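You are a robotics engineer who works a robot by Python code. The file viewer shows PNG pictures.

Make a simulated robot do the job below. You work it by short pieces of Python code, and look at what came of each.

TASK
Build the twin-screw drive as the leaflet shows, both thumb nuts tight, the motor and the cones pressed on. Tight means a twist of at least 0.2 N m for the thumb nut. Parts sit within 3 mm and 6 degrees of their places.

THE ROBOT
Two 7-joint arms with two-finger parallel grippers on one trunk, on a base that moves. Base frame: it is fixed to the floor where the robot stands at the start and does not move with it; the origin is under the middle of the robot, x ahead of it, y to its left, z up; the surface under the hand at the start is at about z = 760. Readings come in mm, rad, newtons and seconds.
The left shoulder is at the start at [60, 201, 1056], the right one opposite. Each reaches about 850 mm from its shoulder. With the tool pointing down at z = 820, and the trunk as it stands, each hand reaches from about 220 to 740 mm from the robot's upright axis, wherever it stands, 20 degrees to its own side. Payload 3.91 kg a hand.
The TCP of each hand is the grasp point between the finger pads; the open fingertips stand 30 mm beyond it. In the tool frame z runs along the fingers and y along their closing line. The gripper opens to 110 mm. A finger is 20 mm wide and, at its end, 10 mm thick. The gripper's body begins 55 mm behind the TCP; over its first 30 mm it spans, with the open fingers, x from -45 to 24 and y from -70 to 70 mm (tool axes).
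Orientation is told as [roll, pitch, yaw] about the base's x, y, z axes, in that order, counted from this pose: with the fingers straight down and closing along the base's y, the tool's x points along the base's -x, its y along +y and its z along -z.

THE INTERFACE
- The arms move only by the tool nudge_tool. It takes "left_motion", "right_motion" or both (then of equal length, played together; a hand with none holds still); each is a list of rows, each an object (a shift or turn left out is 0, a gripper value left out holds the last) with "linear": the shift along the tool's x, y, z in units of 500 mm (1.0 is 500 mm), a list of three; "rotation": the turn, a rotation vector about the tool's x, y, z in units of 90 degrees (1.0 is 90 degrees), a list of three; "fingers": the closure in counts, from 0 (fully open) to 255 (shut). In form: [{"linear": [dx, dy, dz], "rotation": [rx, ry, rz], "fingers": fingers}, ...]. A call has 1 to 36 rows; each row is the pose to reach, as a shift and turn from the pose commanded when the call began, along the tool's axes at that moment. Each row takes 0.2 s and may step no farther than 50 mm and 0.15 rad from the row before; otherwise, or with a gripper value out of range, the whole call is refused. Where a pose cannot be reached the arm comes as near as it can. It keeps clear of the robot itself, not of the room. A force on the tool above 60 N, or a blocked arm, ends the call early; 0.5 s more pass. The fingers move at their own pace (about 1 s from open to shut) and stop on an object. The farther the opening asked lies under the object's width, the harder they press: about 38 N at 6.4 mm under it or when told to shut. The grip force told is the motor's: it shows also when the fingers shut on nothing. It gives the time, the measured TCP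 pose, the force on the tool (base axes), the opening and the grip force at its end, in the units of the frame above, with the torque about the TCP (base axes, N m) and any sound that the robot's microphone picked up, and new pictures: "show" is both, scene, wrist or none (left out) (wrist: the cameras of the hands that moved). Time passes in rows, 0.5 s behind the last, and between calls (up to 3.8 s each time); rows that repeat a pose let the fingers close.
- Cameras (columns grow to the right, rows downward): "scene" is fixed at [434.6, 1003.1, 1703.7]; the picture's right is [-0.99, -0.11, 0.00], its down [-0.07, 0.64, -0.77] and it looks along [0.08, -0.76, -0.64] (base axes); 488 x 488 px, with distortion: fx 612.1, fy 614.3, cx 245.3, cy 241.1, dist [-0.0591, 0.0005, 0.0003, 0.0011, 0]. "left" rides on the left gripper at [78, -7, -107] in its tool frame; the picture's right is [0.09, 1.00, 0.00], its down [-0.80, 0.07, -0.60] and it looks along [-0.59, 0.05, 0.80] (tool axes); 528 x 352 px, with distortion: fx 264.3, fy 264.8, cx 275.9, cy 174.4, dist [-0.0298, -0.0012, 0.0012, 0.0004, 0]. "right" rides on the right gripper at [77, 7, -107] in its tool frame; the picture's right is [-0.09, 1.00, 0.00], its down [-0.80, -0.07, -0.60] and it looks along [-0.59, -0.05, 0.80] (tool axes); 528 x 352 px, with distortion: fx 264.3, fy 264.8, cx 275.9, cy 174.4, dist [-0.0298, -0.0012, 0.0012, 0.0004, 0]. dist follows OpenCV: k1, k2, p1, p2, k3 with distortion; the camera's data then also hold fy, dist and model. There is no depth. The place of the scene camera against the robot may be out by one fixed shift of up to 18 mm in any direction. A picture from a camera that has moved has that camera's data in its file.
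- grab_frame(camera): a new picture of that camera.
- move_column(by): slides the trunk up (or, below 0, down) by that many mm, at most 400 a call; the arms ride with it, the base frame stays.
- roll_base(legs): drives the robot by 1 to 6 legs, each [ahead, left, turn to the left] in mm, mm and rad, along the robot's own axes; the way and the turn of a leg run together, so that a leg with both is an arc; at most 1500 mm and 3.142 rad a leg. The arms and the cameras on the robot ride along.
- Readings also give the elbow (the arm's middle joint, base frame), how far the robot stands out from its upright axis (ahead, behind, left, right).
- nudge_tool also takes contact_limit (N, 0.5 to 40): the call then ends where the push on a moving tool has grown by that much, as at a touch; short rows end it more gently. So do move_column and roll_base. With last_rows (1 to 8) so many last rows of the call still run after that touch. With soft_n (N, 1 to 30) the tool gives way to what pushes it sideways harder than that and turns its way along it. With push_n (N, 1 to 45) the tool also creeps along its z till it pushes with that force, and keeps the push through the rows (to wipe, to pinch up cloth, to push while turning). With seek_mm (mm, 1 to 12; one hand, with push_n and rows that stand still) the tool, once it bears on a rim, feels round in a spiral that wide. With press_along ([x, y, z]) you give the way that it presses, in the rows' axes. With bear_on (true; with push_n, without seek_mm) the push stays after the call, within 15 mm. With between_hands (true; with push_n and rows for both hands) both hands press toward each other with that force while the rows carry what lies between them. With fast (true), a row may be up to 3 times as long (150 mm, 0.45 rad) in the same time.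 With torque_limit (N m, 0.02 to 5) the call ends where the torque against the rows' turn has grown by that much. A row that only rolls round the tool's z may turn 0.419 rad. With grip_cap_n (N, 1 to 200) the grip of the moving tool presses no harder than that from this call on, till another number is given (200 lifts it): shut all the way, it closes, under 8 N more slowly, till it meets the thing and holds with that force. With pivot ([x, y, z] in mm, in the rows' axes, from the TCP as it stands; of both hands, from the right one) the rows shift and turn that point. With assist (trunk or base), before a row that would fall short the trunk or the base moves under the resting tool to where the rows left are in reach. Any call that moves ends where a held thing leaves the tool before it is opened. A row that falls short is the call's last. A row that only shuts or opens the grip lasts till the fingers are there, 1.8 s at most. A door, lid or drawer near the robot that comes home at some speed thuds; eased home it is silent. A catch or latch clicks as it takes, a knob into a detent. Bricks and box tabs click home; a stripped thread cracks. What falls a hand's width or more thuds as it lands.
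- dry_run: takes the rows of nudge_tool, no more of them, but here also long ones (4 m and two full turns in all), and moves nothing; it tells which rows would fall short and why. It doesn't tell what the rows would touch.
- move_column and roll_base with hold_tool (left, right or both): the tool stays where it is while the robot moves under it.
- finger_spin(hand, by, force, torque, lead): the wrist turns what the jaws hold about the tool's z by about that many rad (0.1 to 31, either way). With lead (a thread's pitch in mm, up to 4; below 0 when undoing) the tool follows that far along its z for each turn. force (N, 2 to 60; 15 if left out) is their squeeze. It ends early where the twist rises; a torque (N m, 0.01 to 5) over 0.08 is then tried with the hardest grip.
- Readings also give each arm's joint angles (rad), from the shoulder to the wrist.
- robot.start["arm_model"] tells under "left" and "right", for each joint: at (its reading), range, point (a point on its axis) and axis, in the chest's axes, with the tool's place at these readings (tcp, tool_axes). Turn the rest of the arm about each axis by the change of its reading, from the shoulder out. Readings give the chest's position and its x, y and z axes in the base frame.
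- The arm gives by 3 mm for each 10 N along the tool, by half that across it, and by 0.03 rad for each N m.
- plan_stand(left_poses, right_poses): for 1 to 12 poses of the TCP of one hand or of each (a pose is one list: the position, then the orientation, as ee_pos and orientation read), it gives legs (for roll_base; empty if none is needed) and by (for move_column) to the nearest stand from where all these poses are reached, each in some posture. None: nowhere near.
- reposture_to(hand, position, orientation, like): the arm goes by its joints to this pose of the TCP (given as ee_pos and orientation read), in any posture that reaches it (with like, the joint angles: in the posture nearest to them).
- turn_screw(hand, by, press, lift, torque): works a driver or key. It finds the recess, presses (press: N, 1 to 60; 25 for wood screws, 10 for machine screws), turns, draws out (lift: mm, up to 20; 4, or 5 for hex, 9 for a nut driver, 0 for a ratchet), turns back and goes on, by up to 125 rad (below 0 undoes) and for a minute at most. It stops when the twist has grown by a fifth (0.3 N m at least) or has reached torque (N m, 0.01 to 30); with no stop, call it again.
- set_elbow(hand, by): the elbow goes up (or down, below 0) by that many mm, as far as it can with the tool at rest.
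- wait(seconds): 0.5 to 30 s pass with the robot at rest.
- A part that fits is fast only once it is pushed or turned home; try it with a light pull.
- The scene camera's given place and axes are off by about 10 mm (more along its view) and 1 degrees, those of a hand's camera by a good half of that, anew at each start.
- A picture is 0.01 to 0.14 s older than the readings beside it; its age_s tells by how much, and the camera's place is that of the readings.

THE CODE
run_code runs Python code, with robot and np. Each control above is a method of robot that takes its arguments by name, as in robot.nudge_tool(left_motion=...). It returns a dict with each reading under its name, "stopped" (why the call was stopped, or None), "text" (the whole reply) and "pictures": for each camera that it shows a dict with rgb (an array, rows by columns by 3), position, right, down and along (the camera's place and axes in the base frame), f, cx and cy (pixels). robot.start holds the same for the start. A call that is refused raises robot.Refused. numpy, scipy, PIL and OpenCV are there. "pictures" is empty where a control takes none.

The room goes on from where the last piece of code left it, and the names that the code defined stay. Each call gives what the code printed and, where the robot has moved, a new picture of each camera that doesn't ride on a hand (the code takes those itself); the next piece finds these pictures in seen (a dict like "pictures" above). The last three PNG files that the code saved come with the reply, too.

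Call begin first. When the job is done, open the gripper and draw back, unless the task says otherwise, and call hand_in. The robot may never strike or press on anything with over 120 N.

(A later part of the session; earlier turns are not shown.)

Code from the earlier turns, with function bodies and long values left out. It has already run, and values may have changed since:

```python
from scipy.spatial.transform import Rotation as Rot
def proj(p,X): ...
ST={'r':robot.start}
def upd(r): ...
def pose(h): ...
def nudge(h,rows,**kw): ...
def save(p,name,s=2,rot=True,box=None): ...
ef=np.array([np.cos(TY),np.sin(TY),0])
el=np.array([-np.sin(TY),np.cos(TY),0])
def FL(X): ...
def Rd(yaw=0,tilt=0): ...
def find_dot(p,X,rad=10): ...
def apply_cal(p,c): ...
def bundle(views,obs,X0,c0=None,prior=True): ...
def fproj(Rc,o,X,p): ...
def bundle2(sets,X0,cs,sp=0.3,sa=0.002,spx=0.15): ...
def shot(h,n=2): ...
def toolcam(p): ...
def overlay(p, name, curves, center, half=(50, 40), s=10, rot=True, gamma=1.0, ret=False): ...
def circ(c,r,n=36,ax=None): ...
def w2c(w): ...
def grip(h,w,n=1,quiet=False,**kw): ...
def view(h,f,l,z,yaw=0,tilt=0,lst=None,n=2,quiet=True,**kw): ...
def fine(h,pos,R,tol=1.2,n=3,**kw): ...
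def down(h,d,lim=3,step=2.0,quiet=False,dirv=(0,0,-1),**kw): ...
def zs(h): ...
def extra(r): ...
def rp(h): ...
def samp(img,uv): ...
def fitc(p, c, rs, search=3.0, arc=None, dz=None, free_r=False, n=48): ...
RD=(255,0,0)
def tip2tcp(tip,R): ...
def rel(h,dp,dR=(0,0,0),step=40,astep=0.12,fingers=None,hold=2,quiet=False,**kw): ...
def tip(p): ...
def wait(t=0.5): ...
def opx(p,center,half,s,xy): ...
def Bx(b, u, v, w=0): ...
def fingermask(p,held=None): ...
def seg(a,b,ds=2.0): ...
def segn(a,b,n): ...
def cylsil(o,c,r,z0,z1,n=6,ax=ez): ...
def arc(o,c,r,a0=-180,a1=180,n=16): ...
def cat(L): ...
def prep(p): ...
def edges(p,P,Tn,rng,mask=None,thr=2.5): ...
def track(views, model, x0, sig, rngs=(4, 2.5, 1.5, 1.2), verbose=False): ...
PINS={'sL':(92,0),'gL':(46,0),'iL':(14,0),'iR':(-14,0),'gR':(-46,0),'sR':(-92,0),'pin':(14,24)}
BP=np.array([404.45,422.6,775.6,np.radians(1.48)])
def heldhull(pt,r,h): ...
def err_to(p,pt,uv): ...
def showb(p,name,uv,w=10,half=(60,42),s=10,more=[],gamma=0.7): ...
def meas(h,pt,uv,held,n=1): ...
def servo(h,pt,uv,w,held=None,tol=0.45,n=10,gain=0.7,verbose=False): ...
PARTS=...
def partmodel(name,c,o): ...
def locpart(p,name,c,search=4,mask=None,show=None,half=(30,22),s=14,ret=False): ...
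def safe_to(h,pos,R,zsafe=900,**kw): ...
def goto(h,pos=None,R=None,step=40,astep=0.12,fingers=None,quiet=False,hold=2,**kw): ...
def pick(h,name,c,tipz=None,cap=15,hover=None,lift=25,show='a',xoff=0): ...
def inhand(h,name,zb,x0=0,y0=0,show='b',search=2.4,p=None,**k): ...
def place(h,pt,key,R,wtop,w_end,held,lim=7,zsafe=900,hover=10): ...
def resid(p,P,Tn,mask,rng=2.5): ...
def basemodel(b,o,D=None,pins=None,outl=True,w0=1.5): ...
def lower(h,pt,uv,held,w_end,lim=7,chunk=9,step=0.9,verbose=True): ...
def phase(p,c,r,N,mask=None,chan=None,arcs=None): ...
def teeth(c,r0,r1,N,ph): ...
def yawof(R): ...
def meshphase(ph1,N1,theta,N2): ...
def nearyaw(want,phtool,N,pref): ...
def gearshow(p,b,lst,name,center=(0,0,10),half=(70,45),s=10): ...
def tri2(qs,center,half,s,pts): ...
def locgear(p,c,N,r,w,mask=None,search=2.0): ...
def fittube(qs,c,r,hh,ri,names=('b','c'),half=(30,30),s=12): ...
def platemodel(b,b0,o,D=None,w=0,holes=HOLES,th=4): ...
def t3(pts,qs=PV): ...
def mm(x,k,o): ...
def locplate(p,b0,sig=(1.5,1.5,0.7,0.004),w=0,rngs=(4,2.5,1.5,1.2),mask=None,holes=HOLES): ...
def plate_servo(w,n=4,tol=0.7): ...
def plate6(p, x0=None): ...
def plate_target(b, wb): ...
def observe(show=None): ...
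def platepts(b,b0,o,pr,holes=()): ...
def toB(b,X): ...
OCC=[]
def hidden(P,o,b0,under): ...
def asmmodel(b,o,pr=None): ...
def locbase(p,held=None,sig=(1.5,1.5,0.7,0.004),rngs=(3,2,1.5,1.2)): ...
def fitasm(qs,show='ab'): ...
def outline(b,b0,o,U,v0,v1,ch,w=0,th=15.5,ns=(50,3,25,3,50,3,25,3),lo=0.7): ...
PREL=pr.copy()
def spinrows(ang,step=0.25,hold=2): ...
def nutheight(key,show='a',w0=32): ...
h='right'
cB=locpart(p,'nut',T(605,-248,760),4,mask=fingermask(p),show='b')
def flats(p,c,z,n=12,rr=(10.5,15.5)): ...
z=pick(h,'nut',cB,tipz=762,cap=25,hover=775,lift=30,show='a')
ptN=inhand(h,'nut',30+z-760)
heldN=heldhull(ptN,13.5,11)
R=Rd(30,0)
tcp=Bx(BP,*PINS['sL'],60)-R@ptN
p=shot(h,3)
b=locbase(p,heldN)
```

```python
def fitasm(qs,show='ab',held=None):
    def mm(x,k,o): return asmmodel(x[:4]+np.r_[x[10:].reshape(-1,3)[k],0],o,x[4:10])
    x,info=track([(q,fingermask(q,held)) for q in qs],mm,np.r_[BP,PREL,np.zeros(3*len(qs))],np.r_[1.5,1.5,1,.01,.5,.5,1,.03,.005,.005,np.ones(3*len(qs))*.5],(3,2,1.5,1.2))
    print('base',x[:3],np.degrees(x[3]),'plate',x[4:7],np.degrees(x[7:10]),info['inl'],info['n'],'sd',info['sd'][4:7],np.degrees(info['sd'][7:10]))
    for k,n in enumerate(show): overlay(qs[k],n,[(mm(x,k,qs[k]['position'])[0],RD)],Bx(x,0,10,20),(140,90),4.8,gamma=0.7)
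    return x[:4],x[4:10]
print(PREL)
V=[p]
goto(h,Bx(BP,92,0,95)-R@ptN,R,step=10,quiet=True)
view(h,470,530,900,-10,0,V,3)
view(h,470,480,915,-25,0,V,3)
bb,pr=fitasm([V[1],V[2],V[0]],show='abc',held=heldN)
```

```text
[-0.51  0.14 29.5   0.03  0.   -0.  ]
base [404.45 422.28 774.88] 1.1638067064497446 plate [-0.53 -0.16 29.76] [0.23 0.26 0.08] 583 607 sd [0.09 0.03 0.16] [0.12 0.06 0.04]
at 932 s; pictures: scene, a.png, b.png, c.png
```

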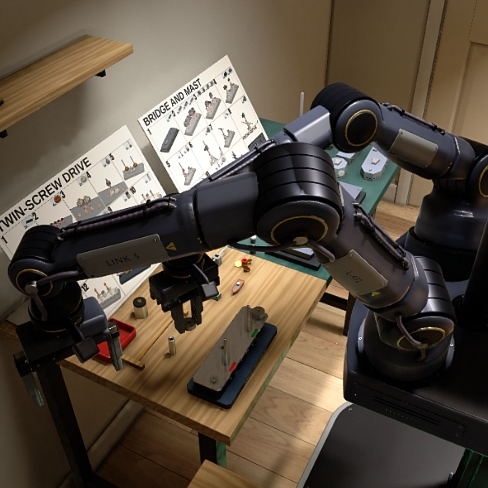

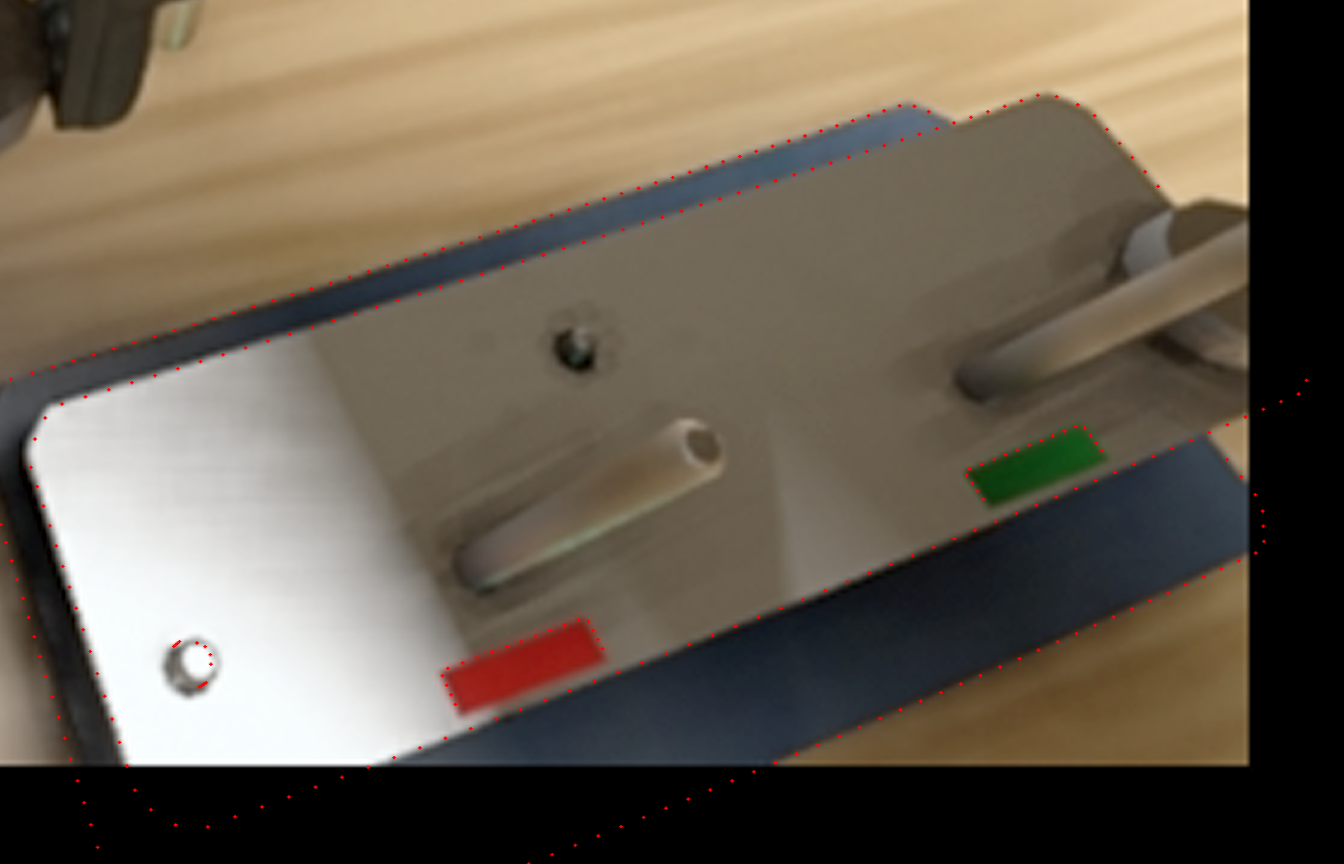

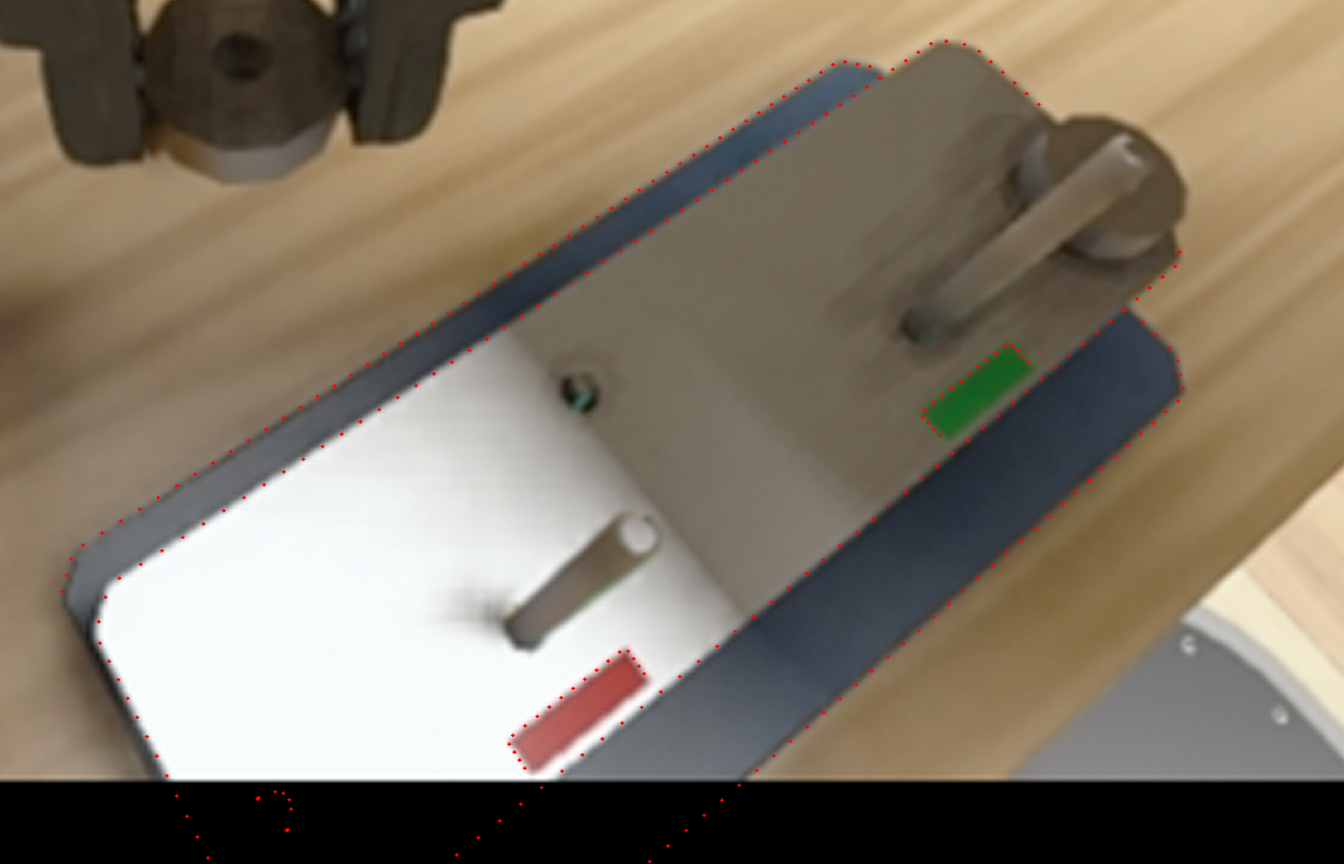

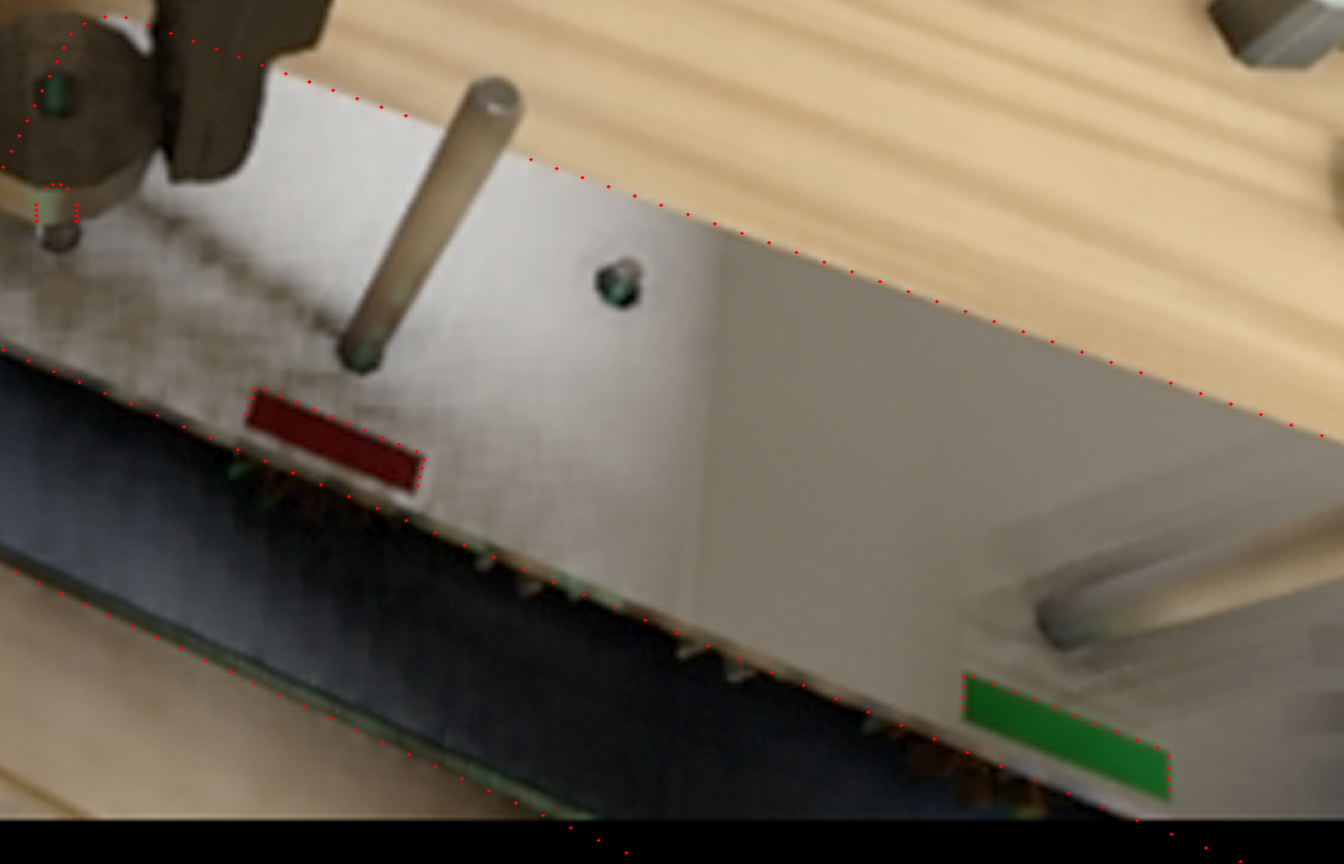

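```python
PREL=pr; BP=np.array(bb)
tcp=Bx(BP,*PINS['sL'],52)-R@ptN
safe_to(h,tcp,R,zsafe=925)
STUDS=[]
p=servo(h,ptN,PINS['sL'],42.5,heldN,tol=0.35,verbose=True)
pt2=inhand(h,'nut',ptN[2],ptN[0],show='a',search=1.2)
showb(p,'b',(70,0),30,(90,60),7)
```

```text
servo [-1.34 -0.53 -9.39]
  servo [0.02 0.78 0.98]
  servo [ 0.28  0.39 -0.11]
  servo [ 0.11  0.28 -0.1 ]
  servo 3 [ 0.11  0.28 -0.1 ] base [405.09 423.28 774.98] 1.2 139 139
   nut [403.08 514.88 817.58] 34 / 37
   in hand [-0.56 -0.11 32.72]
at 938 s; pictures: scene, a.png, b.png
```

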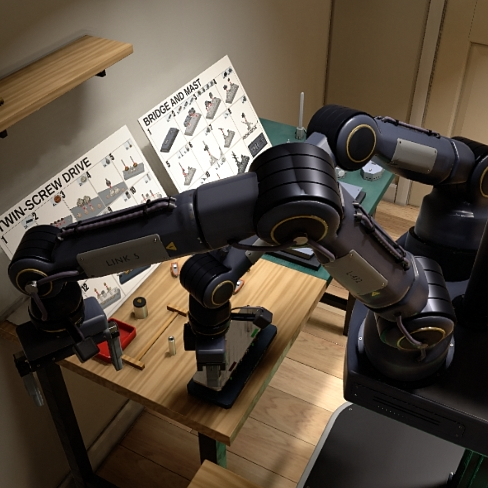

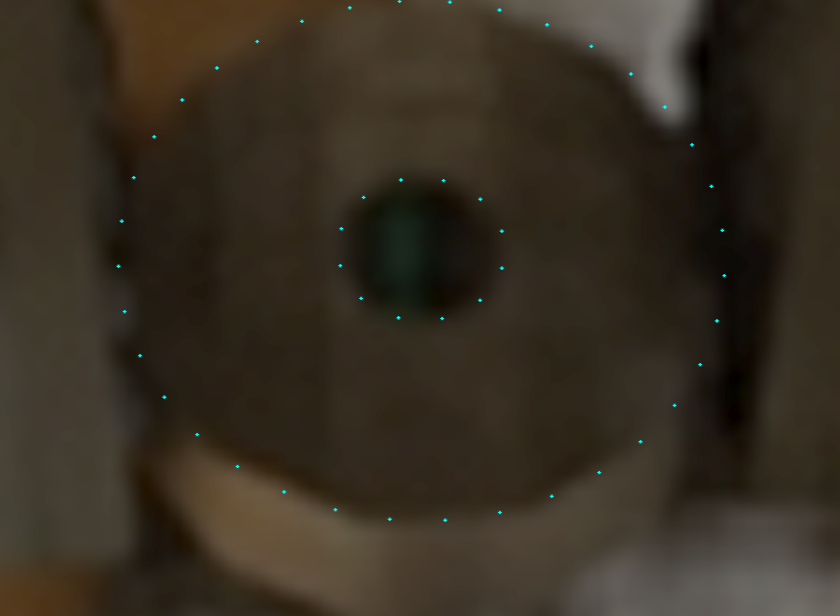

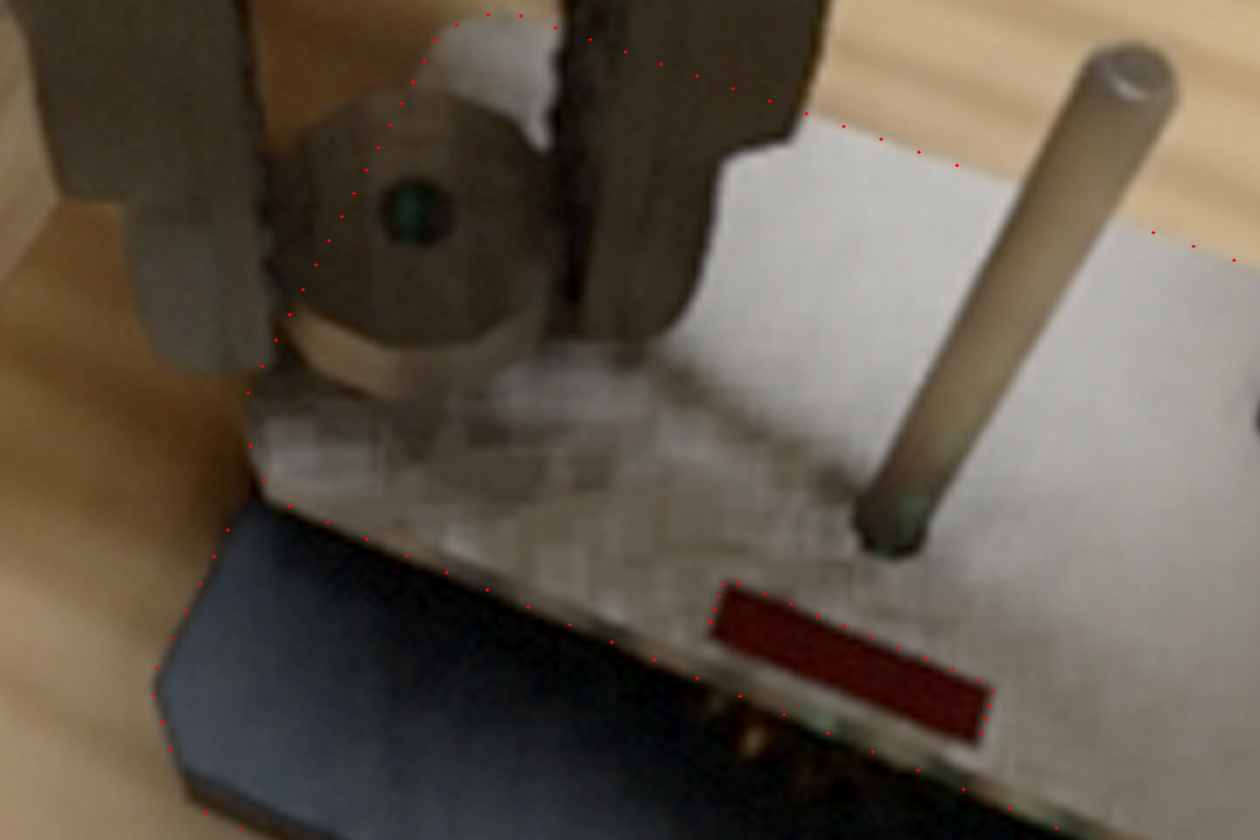

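```python
for i in range(2):
    r=nudge(h,[{}]*8,push_n=4); rp(h)
    cur,p=meas(h,ptN,PINS['sL'],heldN); print(cur, extra(r))
showb(p,'b',(70,0),30,(90,60),7)
```

```text
right t 939.4 fl [401.65 514.82 842.2 ] rpy [ 0.11 -0.23 30.05] Fm [1.57 0.34 0.79] T [ 0.03 -0.03 -0.02] w 24.6 gf 22.2 
[ 0.89  0.17 34.58] 
right t 941.2 fl [401.65 514.82 842.2 ] rpy [ 0.11 -0.23 30.05] Fm [ 2.14 -0.35  3.7 ] T [-0.06 -0.01 -0.01] w 24.6 gf 22.2 
[ 0.9   0.17 34.57]
at 941 s; pictures: scene, b.png
```

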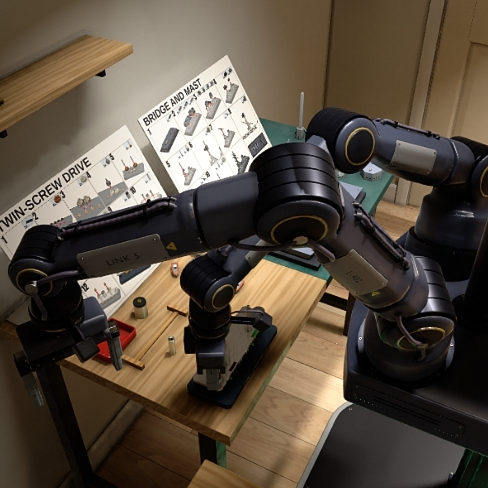

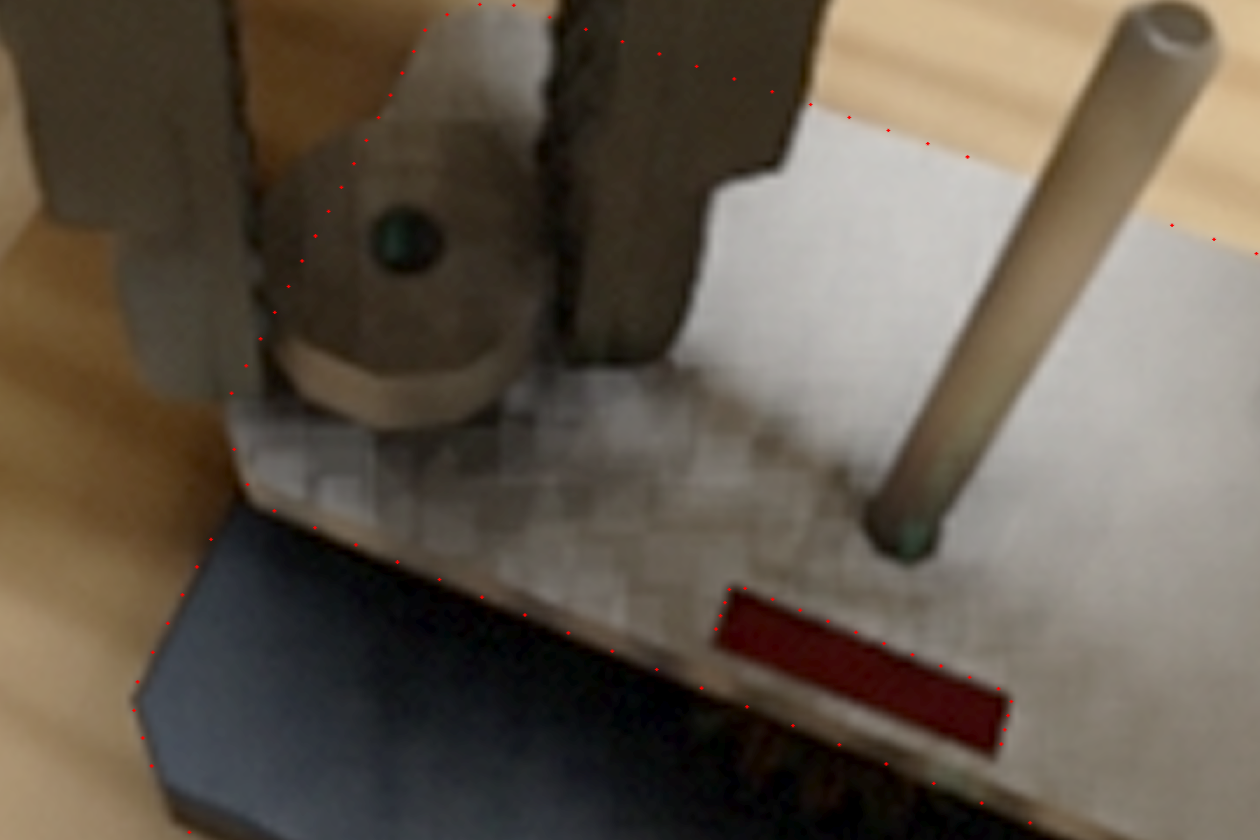

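```python
print({k:v for k,v in ST['r'].items() if 'joint' in k})
rows=spinrows(np.radians(120),step=0.14)
print(robot.dry_run(right_motion=rows)['text'][:300])
r=nudge(h,rows,push_n=4,pivot=[float(ptN[0]),0,0],torque_limit=0.2); rp(h); print(r['stopped'],extra(r))
cur,p=meas(h,ptN,PINS['sL'],heldN); print(cur)
showb(p,'b',(70,0),30,(90,60),7)
```

```text
{'left_joint angles': [0.557, 0.44, 0.035, 1.297, -0.328, 1.239, -0.977], 'right_joint angles': [-0.995, 1.422, 0.04, 0.967, -0.26, 1.061, 0.649], "right joints allow a turn about the tool's z of": [2.793, -4.014]}
every row is in reach
right t 944.8 fl [400.67 512.48 842.  ] rpy [ -0.4   -0.34 -89.81] Fm [-1.32 -7.42  2.85] T [-0.19  0.04  0.  ] w 24.6 gf 22.2 
None 
[-0.35 -1.76 34.04]
at 945 s; pictures: scene, b.png
```

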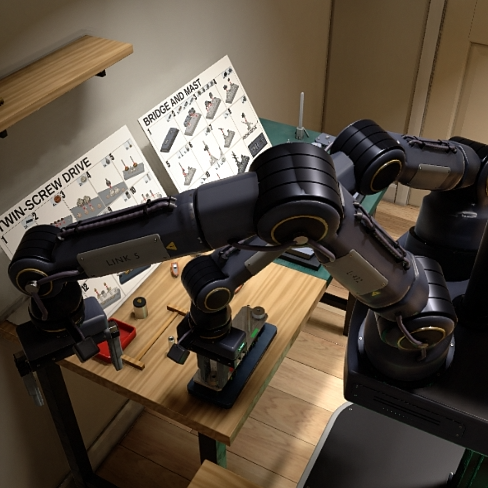

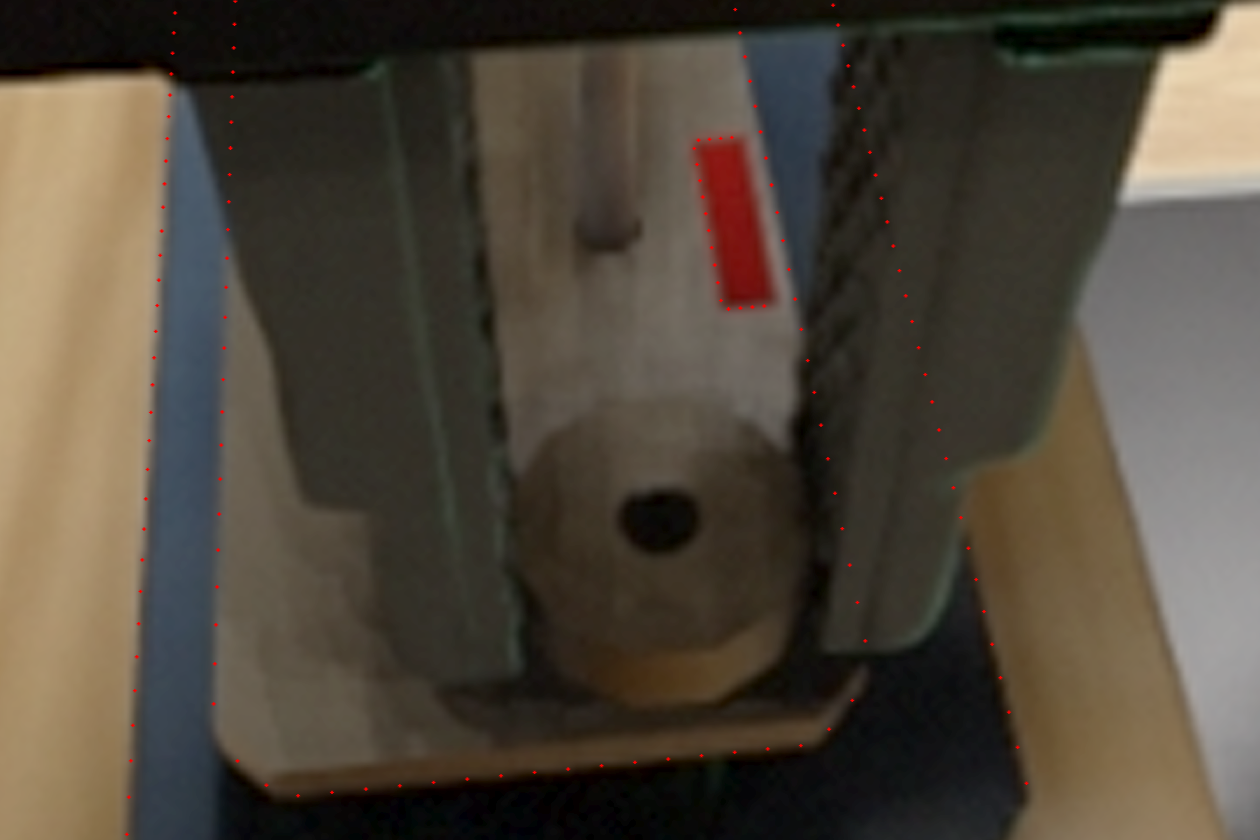

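```python
grip(h,34,n=2)
goto(h,Bx(BP,*PINS['sL'],34)-Rd(15,0)@np.array([0,0,ptN[2]]),Rd(15,0),step=10,contact_limit=5)
w,p=nutheight('sL','a',34)
```

```text
right t 946.6 fl [400.41 512.05 842.5 ] rpy [ -0.52  -0.34 -89.76] Fm [ 0.    0.02 -0.4 ] T [0.   0.02 0.  ] w 34.2 gf 0.1 
right t 950.5 fl [403.79 516.99 839.2 ] rpy [ 0.23 -0.4  14.92] Fm [-0.09  0.02  0.15] T [-0.03 -0.01  0.04] w 34.2 gf 0.1 
  nut underside at [35.96 -0.32] 24 31 | tcp [ 2.41  2.83 63.94] base [404.85 422.04 775.04] 1.47 136
at 950 s; pictures: scene, a.png
```

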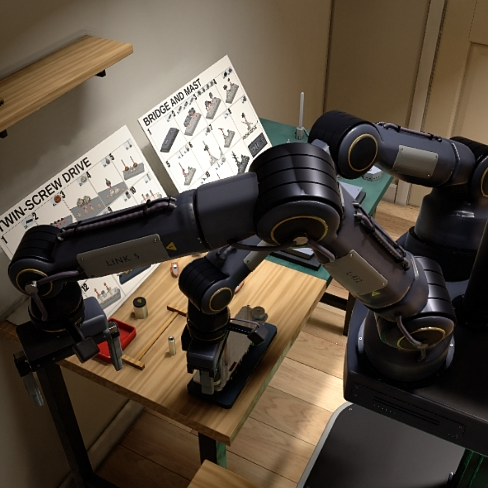

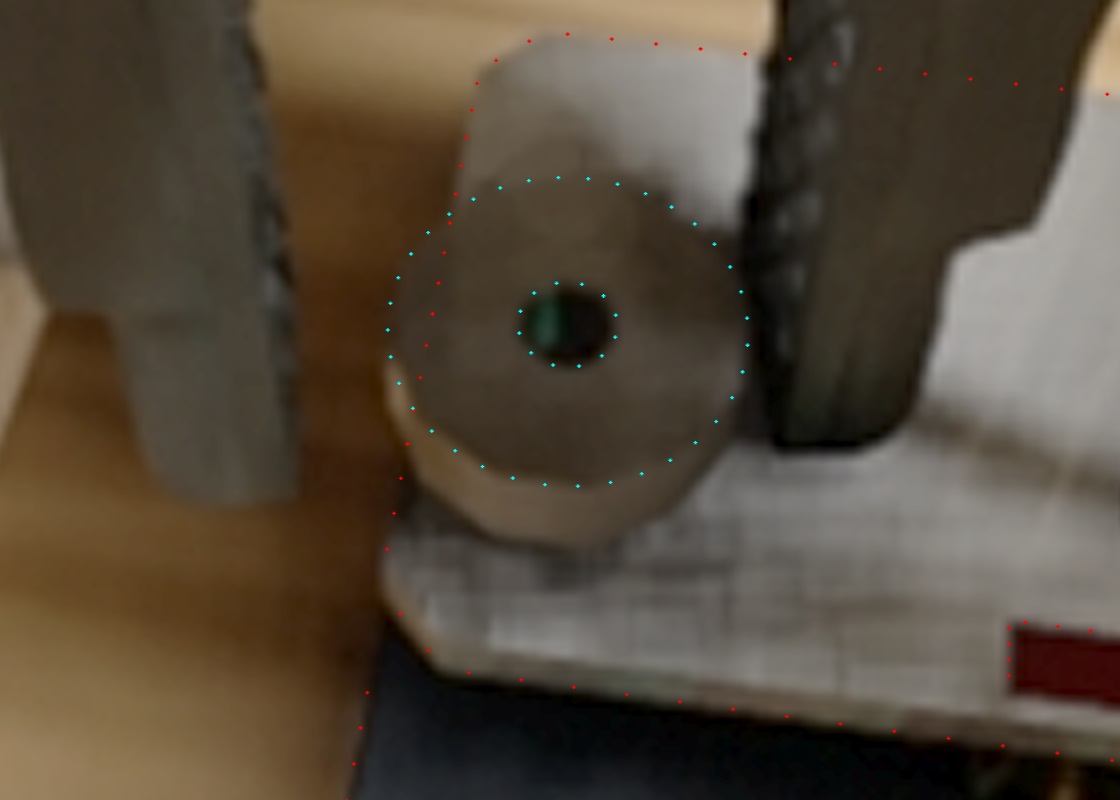

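```python
PARTS['nut']={'arcs': [(12.9, 12, -180, 180, 36), (3.55, 12, -180, 180, 12)], 'cyl': [], 'h': 12, 'r': 13}
OCC.append((92,0,13.3,30,46))
p=servo(h,np.array([0,0,30.]),PINS['sL'],36.8,None,tol=0.35,verbose=True)
w,p=nutheight('sL','a',34)
va=flats(p,Bx(p['base'],92,0,0),p['base'][2]+w+12)
```

```text
servo [-2.58 -3.03  2.84]
  servo [ 0.21 -0.05 -0.77]
  servo 1 [ 0.21 -0.05 -0.77] base [404.62 422.47 774.71] 1.37 145 166
  nut underside at [33.98 -0.34] 34 38 | tcp [-0.38 -0.18 67.55] base [404.61 422.47 774.73] 1.37 146
r 13.341111111111148 amp 0.17203241658484986 vertex at 4.300298688315406 off [ 0.11 -0.38  0.26 -0.26]
at 951 s; pictures: scene, a.png
```

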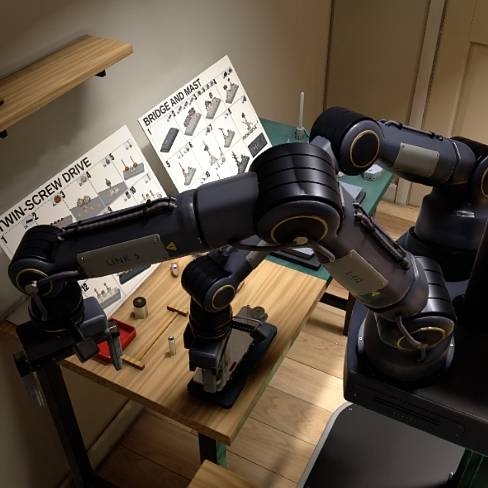

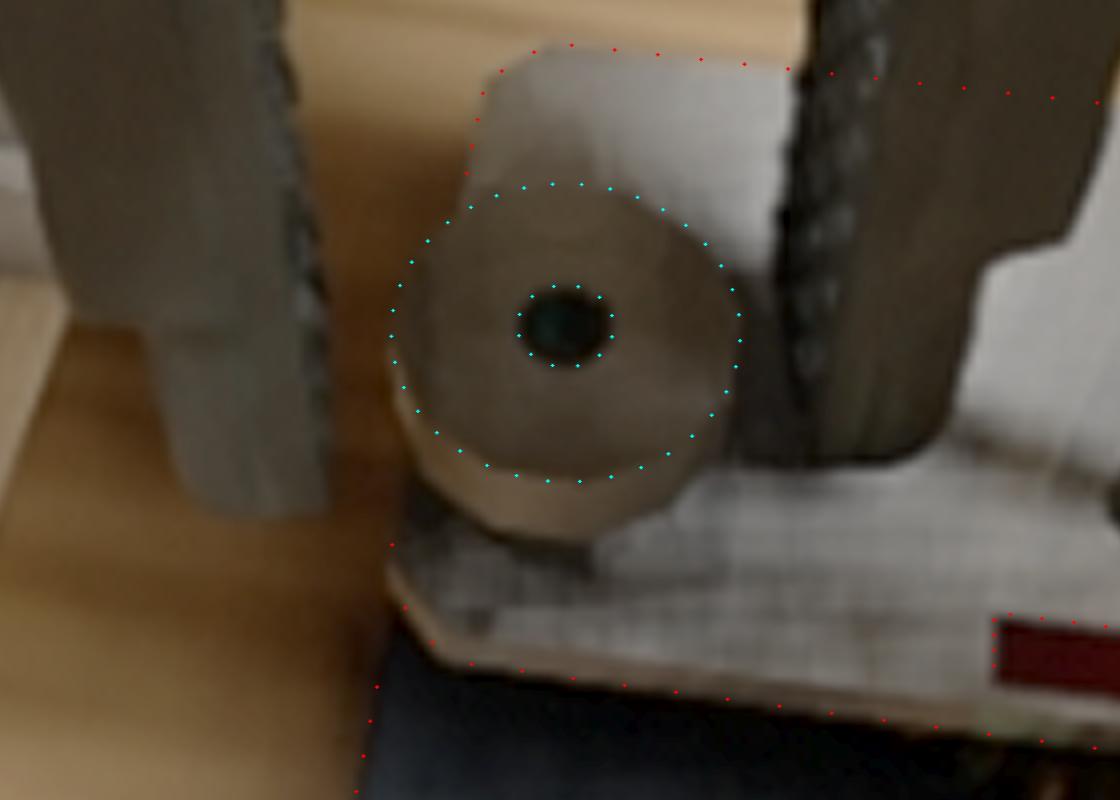

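```python
r=upd(robot.finger_spin(hand=h,by=4*np.pi,force=15,lead=1)); rp(h); print(r['stopped']); print(r['text'][:600])
w,p=nutheight('sL','a',32)
```

```text
right t 999.0 fl [400.15 514.54 842.6 ] rpy [-0.06 -0.17 14.12] Fm [ 0.37 -0.44 -0.26] T [0.02 0.03 0.02] w 40.2 gf 0.1 fingers rolled: 12.566 | strokes: 6
None
time_s: 999.0
left_ee_pos: [734.7, 478.9, 1009.5]
left_orientation: [-0.005, -0.004, -0.915]
left_contact_force: [0.1, 0.2, -0.1]
left_mean force: [0.01, -0.15, -0.14]
left_torque: [-0.03, -0.03, -0.01]
left_width: 109.3
left_finger_force: 0.0
left_joint angles: [0.555, 0.44, 0.035, 1.297, -0.328, 1.239, -0.976]
left_elbow: [435.6, 460.6, 1316.3]
right_ee_pos: [564.9, 325.2, 842.6]
right_orientation: [-0.001, -0.003, -0.141]
right_contact_force: [0.2, -0.4, -0.5]
right_mean force: [0.17, -0.55, -0.26]
right_torque: [0.03, 0.02, 0.02]
right_width: 40.2
right_finger_force: 0.1
right_joint angles
  nut underside at [31.9  -0.33] 39 41 | tcp [-0.99 -0.14 66.98] base [404.98 422.81 774.4 ] 1.47 154
at 999 s; pictures: scene, a.png
```

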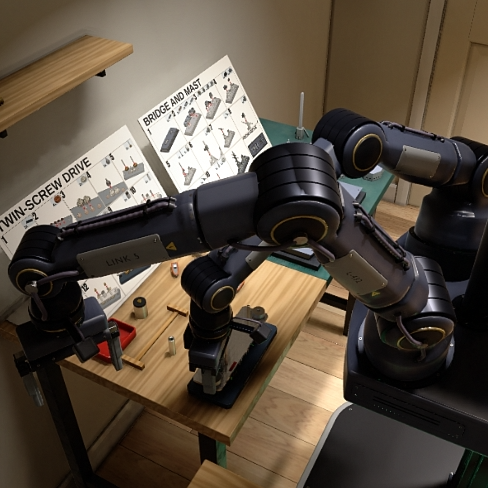

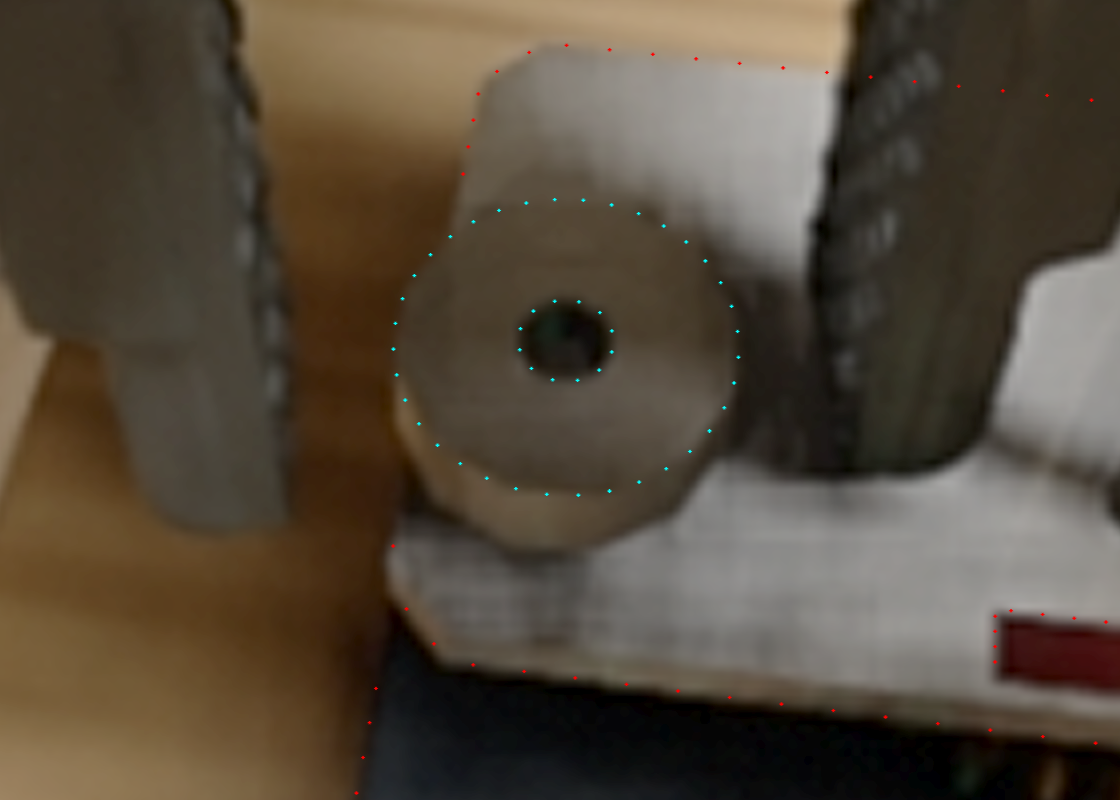

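```python
p=servo(h,np.array([0,0,30.]),PINS['sL'],34.3,None,tol=0.4,verbose=True)
r=upd(robot.finger_spin(hand=h,by=6*np.pi,force=15,lead=1)); rp(h); print(r['stopped']); print(extra(r))
w,p=nutheight('sL','a',30)
va=flats(p,Bx(p['base'],92,0,0),p['base'][2]+w+12)
```

```text
servo [ 0.93  0.12 -2.69]
  servo [0.85 0.12 0.58]
  servo [0.46 0.5  0.41]
  servo [0.46 0.05 0.3 ]
  servo [-1.01 -0.03  0.24]
  servo [ 0.35 -0.03  0.61]
  servo 5 [ 0.35 -0.03  0.61] base [405.21 422.63 774.96] 1.32 146 165
right t 1063.0 fl [401.84 514.36 837.5 ] rpy [ -0.4   -0.46 -28.22] Fm [-0.27 -0.66  0.03] T [ 0.01 -0.01 -0.01] w 39.2 gf 0.1 fingers rolled: 11.886 | strokes: 8 | stopped: it turns too hard, or the strokes slip, at about 0.33 N m
it turns too hard, or the strokes slip, at about 0.33 N m
fingers rolled: 11.886 | strokes: 8 | stopped: it turns too hard, or the strokes slip, at about 0.33 N m
  nut underside at [30.12 -0.27] 29 39 | tcp [-1.17  1.04 63.23] base [404.96 422.6  774.15] 1.43 118
r 13.651666666666712 amp 0.2459926115732825 vertex at -5.81549461145451 off [-0.11 -0.04 -0.34  0.16]
at 1063 s; pictures: scene, a.png
```

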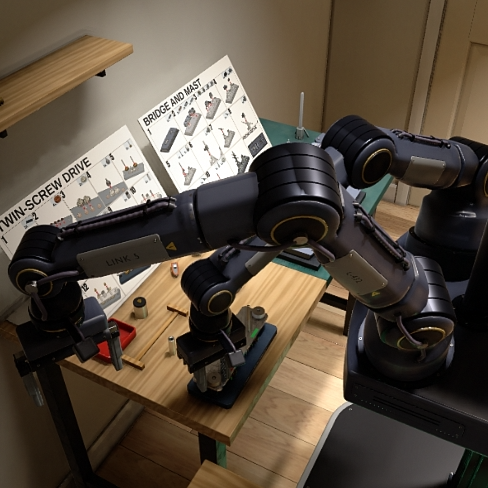

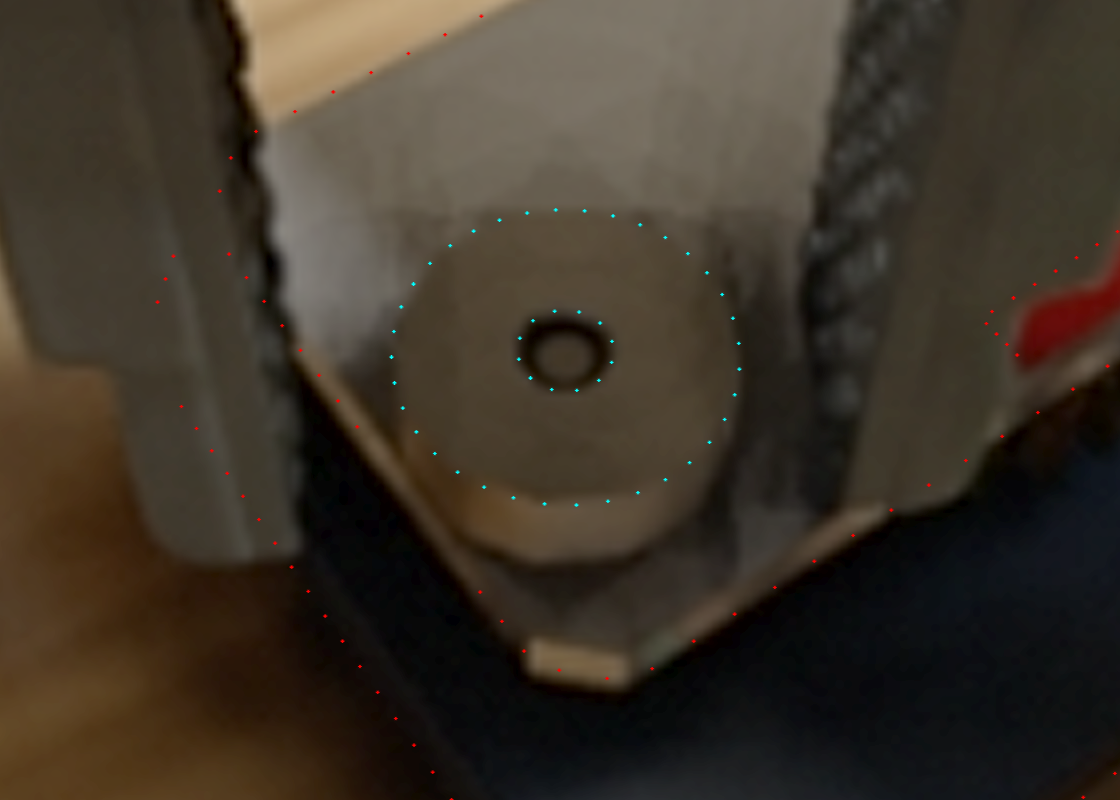

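```python
OCC[-1]=(92,0,13.3,30,42)
rel(h,[0,0,0],Rot.from_rotvec([0,0,0]).as_rotvec(),quiet=True) if False else None
goto(h,None,Rd(9.2,0),contact_limit=5)
p=servo(h,np.array([0,0,30.]),PINS['sL'],32.5,None,tol=0.4,verbose=True)
w,p=nutheight('sL','a',30)
va=flats(p,Bx(p['base'],92,0,0),p['base'][2]+w+12); print(yawof(p['R']))
```

```text
right t 1064.8 fl [400.99 514.34 837.9 ] rpy [ 0.17 -0.06  9.48] Fm [ 0.04 -0.28  0.37] T [-0.02 -0.01  0.  ] w 39.2 gf 0.0 
  servo [ 0.98 -0.44 -1.61]
  servo [0.75 0.5  0.63]
  servo [0.3  0.94 0.6 ]
  servo [0.25 0.5  0.38]
  servo [0.37 0.04 0.19]
  servo 4 [0.37 0.04 0.19] base [404.93 421.94 773.81] 1.43 154 174
  nut underside at [29.89 -0.5 ] 38 41 | tcp [-0.43 -0.19 62.27] base [404.91 421.96 773.85] 1.42 153
r 13.626944444444488 amp 0.12664536862418946 vertex at -11.309331421200184 off [ 0.16 -0.37  0.33 -0.18]
9.282182853668367
at 1067 s; pictures: scene, a.png
```

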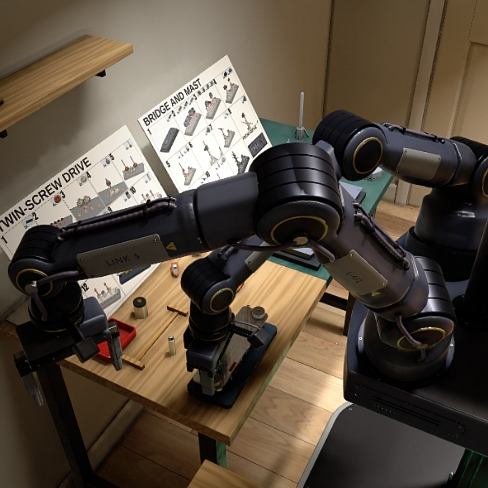

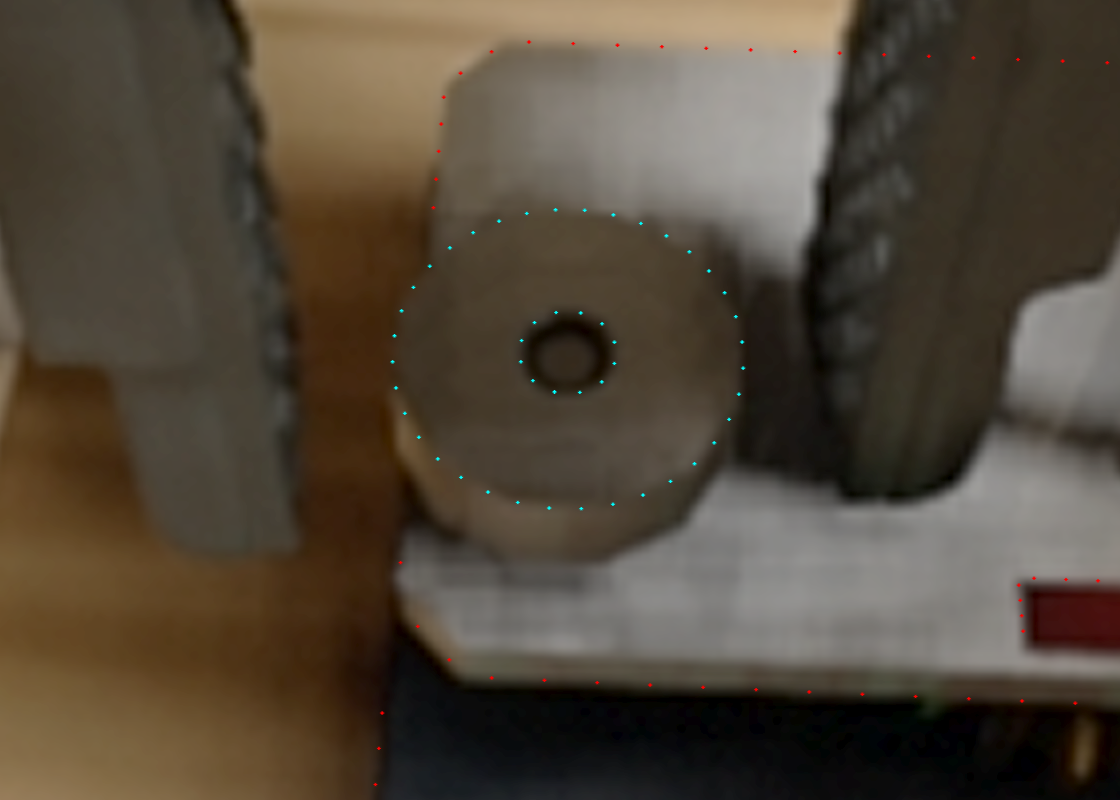

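```python
goto(h,None,Rd(5.5,0),contact_limit=5,quiet=True)
grip(h,0,grip_cap_n=200)
def tq(n=4):
    a=[]
    for i in range(n):
        r=wait(0.5) if False else upd(robot.wait(seconds=0.5)); a.append(r[h+'_torque'][2])
    return np.mean(a)
t0=tq(); print('t0',t0)
def twist(key,maxt=0.3,n=8,da=0.03):
    for i in range(n):
        r=nudge(h,spinrows(da,step=0.015,hold=2)); t=tq(3); p=shot(h,1); b=locbase(p,heldN)
        print(i,'yaw',round(yawof(pose(h)[1]),2),'Tz',round(t,3),'F',FL(ST['r'][h+'_contact_force']),'w',ST['r'][h+'_width'],'gf',ST['r'][h+'_finger_force'],'base',round(np.degrees(b[3]),2),extra(r))
        if abs(t)>maxt: break
twist('sL',0.27,6)
```

```text
right t 1068.8 fl [402.51 513.77 836.6 ] rpy [-0.63  0.    5.3 ] Fm [-0.07 -1.8   0.54] T [-0.05 -0.02  0.  ] w 24.2 gf 37.8 
t0 0.009999999999999998
0 yaw 3.81 Tz 0.06 F [ 0.27 -3.56 -0.2 ] w 24.1 gf 38.3 base 1.3 
1 yaw 2.2 Tz 0.083 F [ 0.04 -2.47 -0.3 ] w 24.1 gf 37.9 base 1.38 
2 yaw 0.48 Tz 0.097 F [ 0.55 -4.53  0.5 ] w 24.1 gf 37.8 base 1.37 
3 yaw -1.29 Tz 0.147 F [ 2.51 -6.43  0.2 ] w 24.1 gf 38.1 base 1.4 
4 yaw -2.84 Tz 0.127 F [ 0.78 -7.46 -0.5 ] w 24.1 gf 38.4 base 1.33 
5 yaw -4.44 Tz 0.12 F [ 2.41 -7.76  0.4 ] w 24.1 gf 37.5 base 1.38
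at 1085 s; pictures: scene
```

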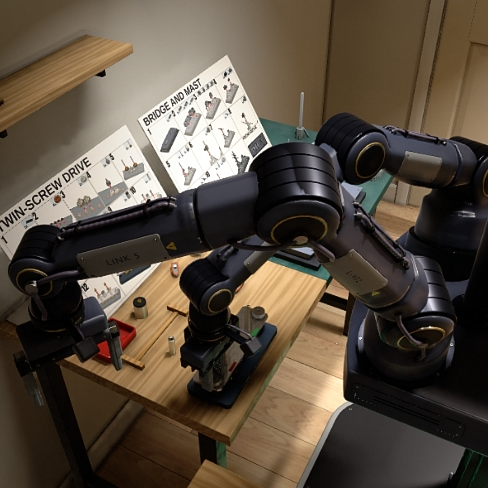

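```python
def ease():
    r=upd(robot.wait(seconds=0.5)); F=np.array(r[h+'_mean force'])
    if np.linalg.norm(F)>2.5: rel(h,F*[0.13,0.13,0.25],quiet=True,hold=1)
def twist(key,maxt=0.3,n=8,da=0.06):
    for i in range(n):
        ease()
        r=nudge(h,spinrows(da,step=0.02,hold=2)); t=tq(3); p=shot(h,1); b=locbase(p,heldN)
        print(i,'yaw',round(yawof(pose(h)[1]),2),'Tz',r[h+'_torque'][2],round(t,3),'F',FL(ST['r'][h+'_mean force']),'w',ST['r'][h+'_width'],'gf',ST['r'][h+'_finger_force'],'base',round(np.degrees(b[3]),2),extra(r))
        if abs(t)>maxt: break
    return p
p=twist('sL',0.27,8)
showb(p,'a',(92,0),36,(70,50),8)
```

```text
0 yaw -8.28 Tz 0.27 0.117 F [-0.3  -1.91 -0.96] w 24.1 gf 38.2 base 1.46 
1 yaw -11.66 Tz 0.24 0.13 F [-1.37 -3.97  0.03] w 24.1 gf 38.1 base 1.48 
2 yaw -14.93 Tz 0.24 0.127 F [-1.17 -3.73  0.16] w 24.1 gf 37.8 base 1.3 
3 yaw -18.54 Tz 0.22 0.107 F [ 2.45  0.27 -0.19] w 24.1 gf 38.0 base 1.4 
4 yaw -22.09 Tz 0.2 0.113 F [-0.22 -2.56 -0.55] w 24.2 gf 37.7 base 1.34 
5 yaw -25.41 Tz 0.25 0.123 F [-2.57  0.84  0.13] w 24.2 gf 37.8 base 1.39 
6 yaw -28.97 Tz 0.2 0.12 F [-0.68 -3.26 -0.32] w 24.2 gf 38.0 base 1.3 
7 yaw -32.35 Tz 0.23 0.133 F [-1.12 -2.43  0.2 ] w 24.2 gf 38.2 base 1.34
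at 1114 s; pictures: scene, a.png
```

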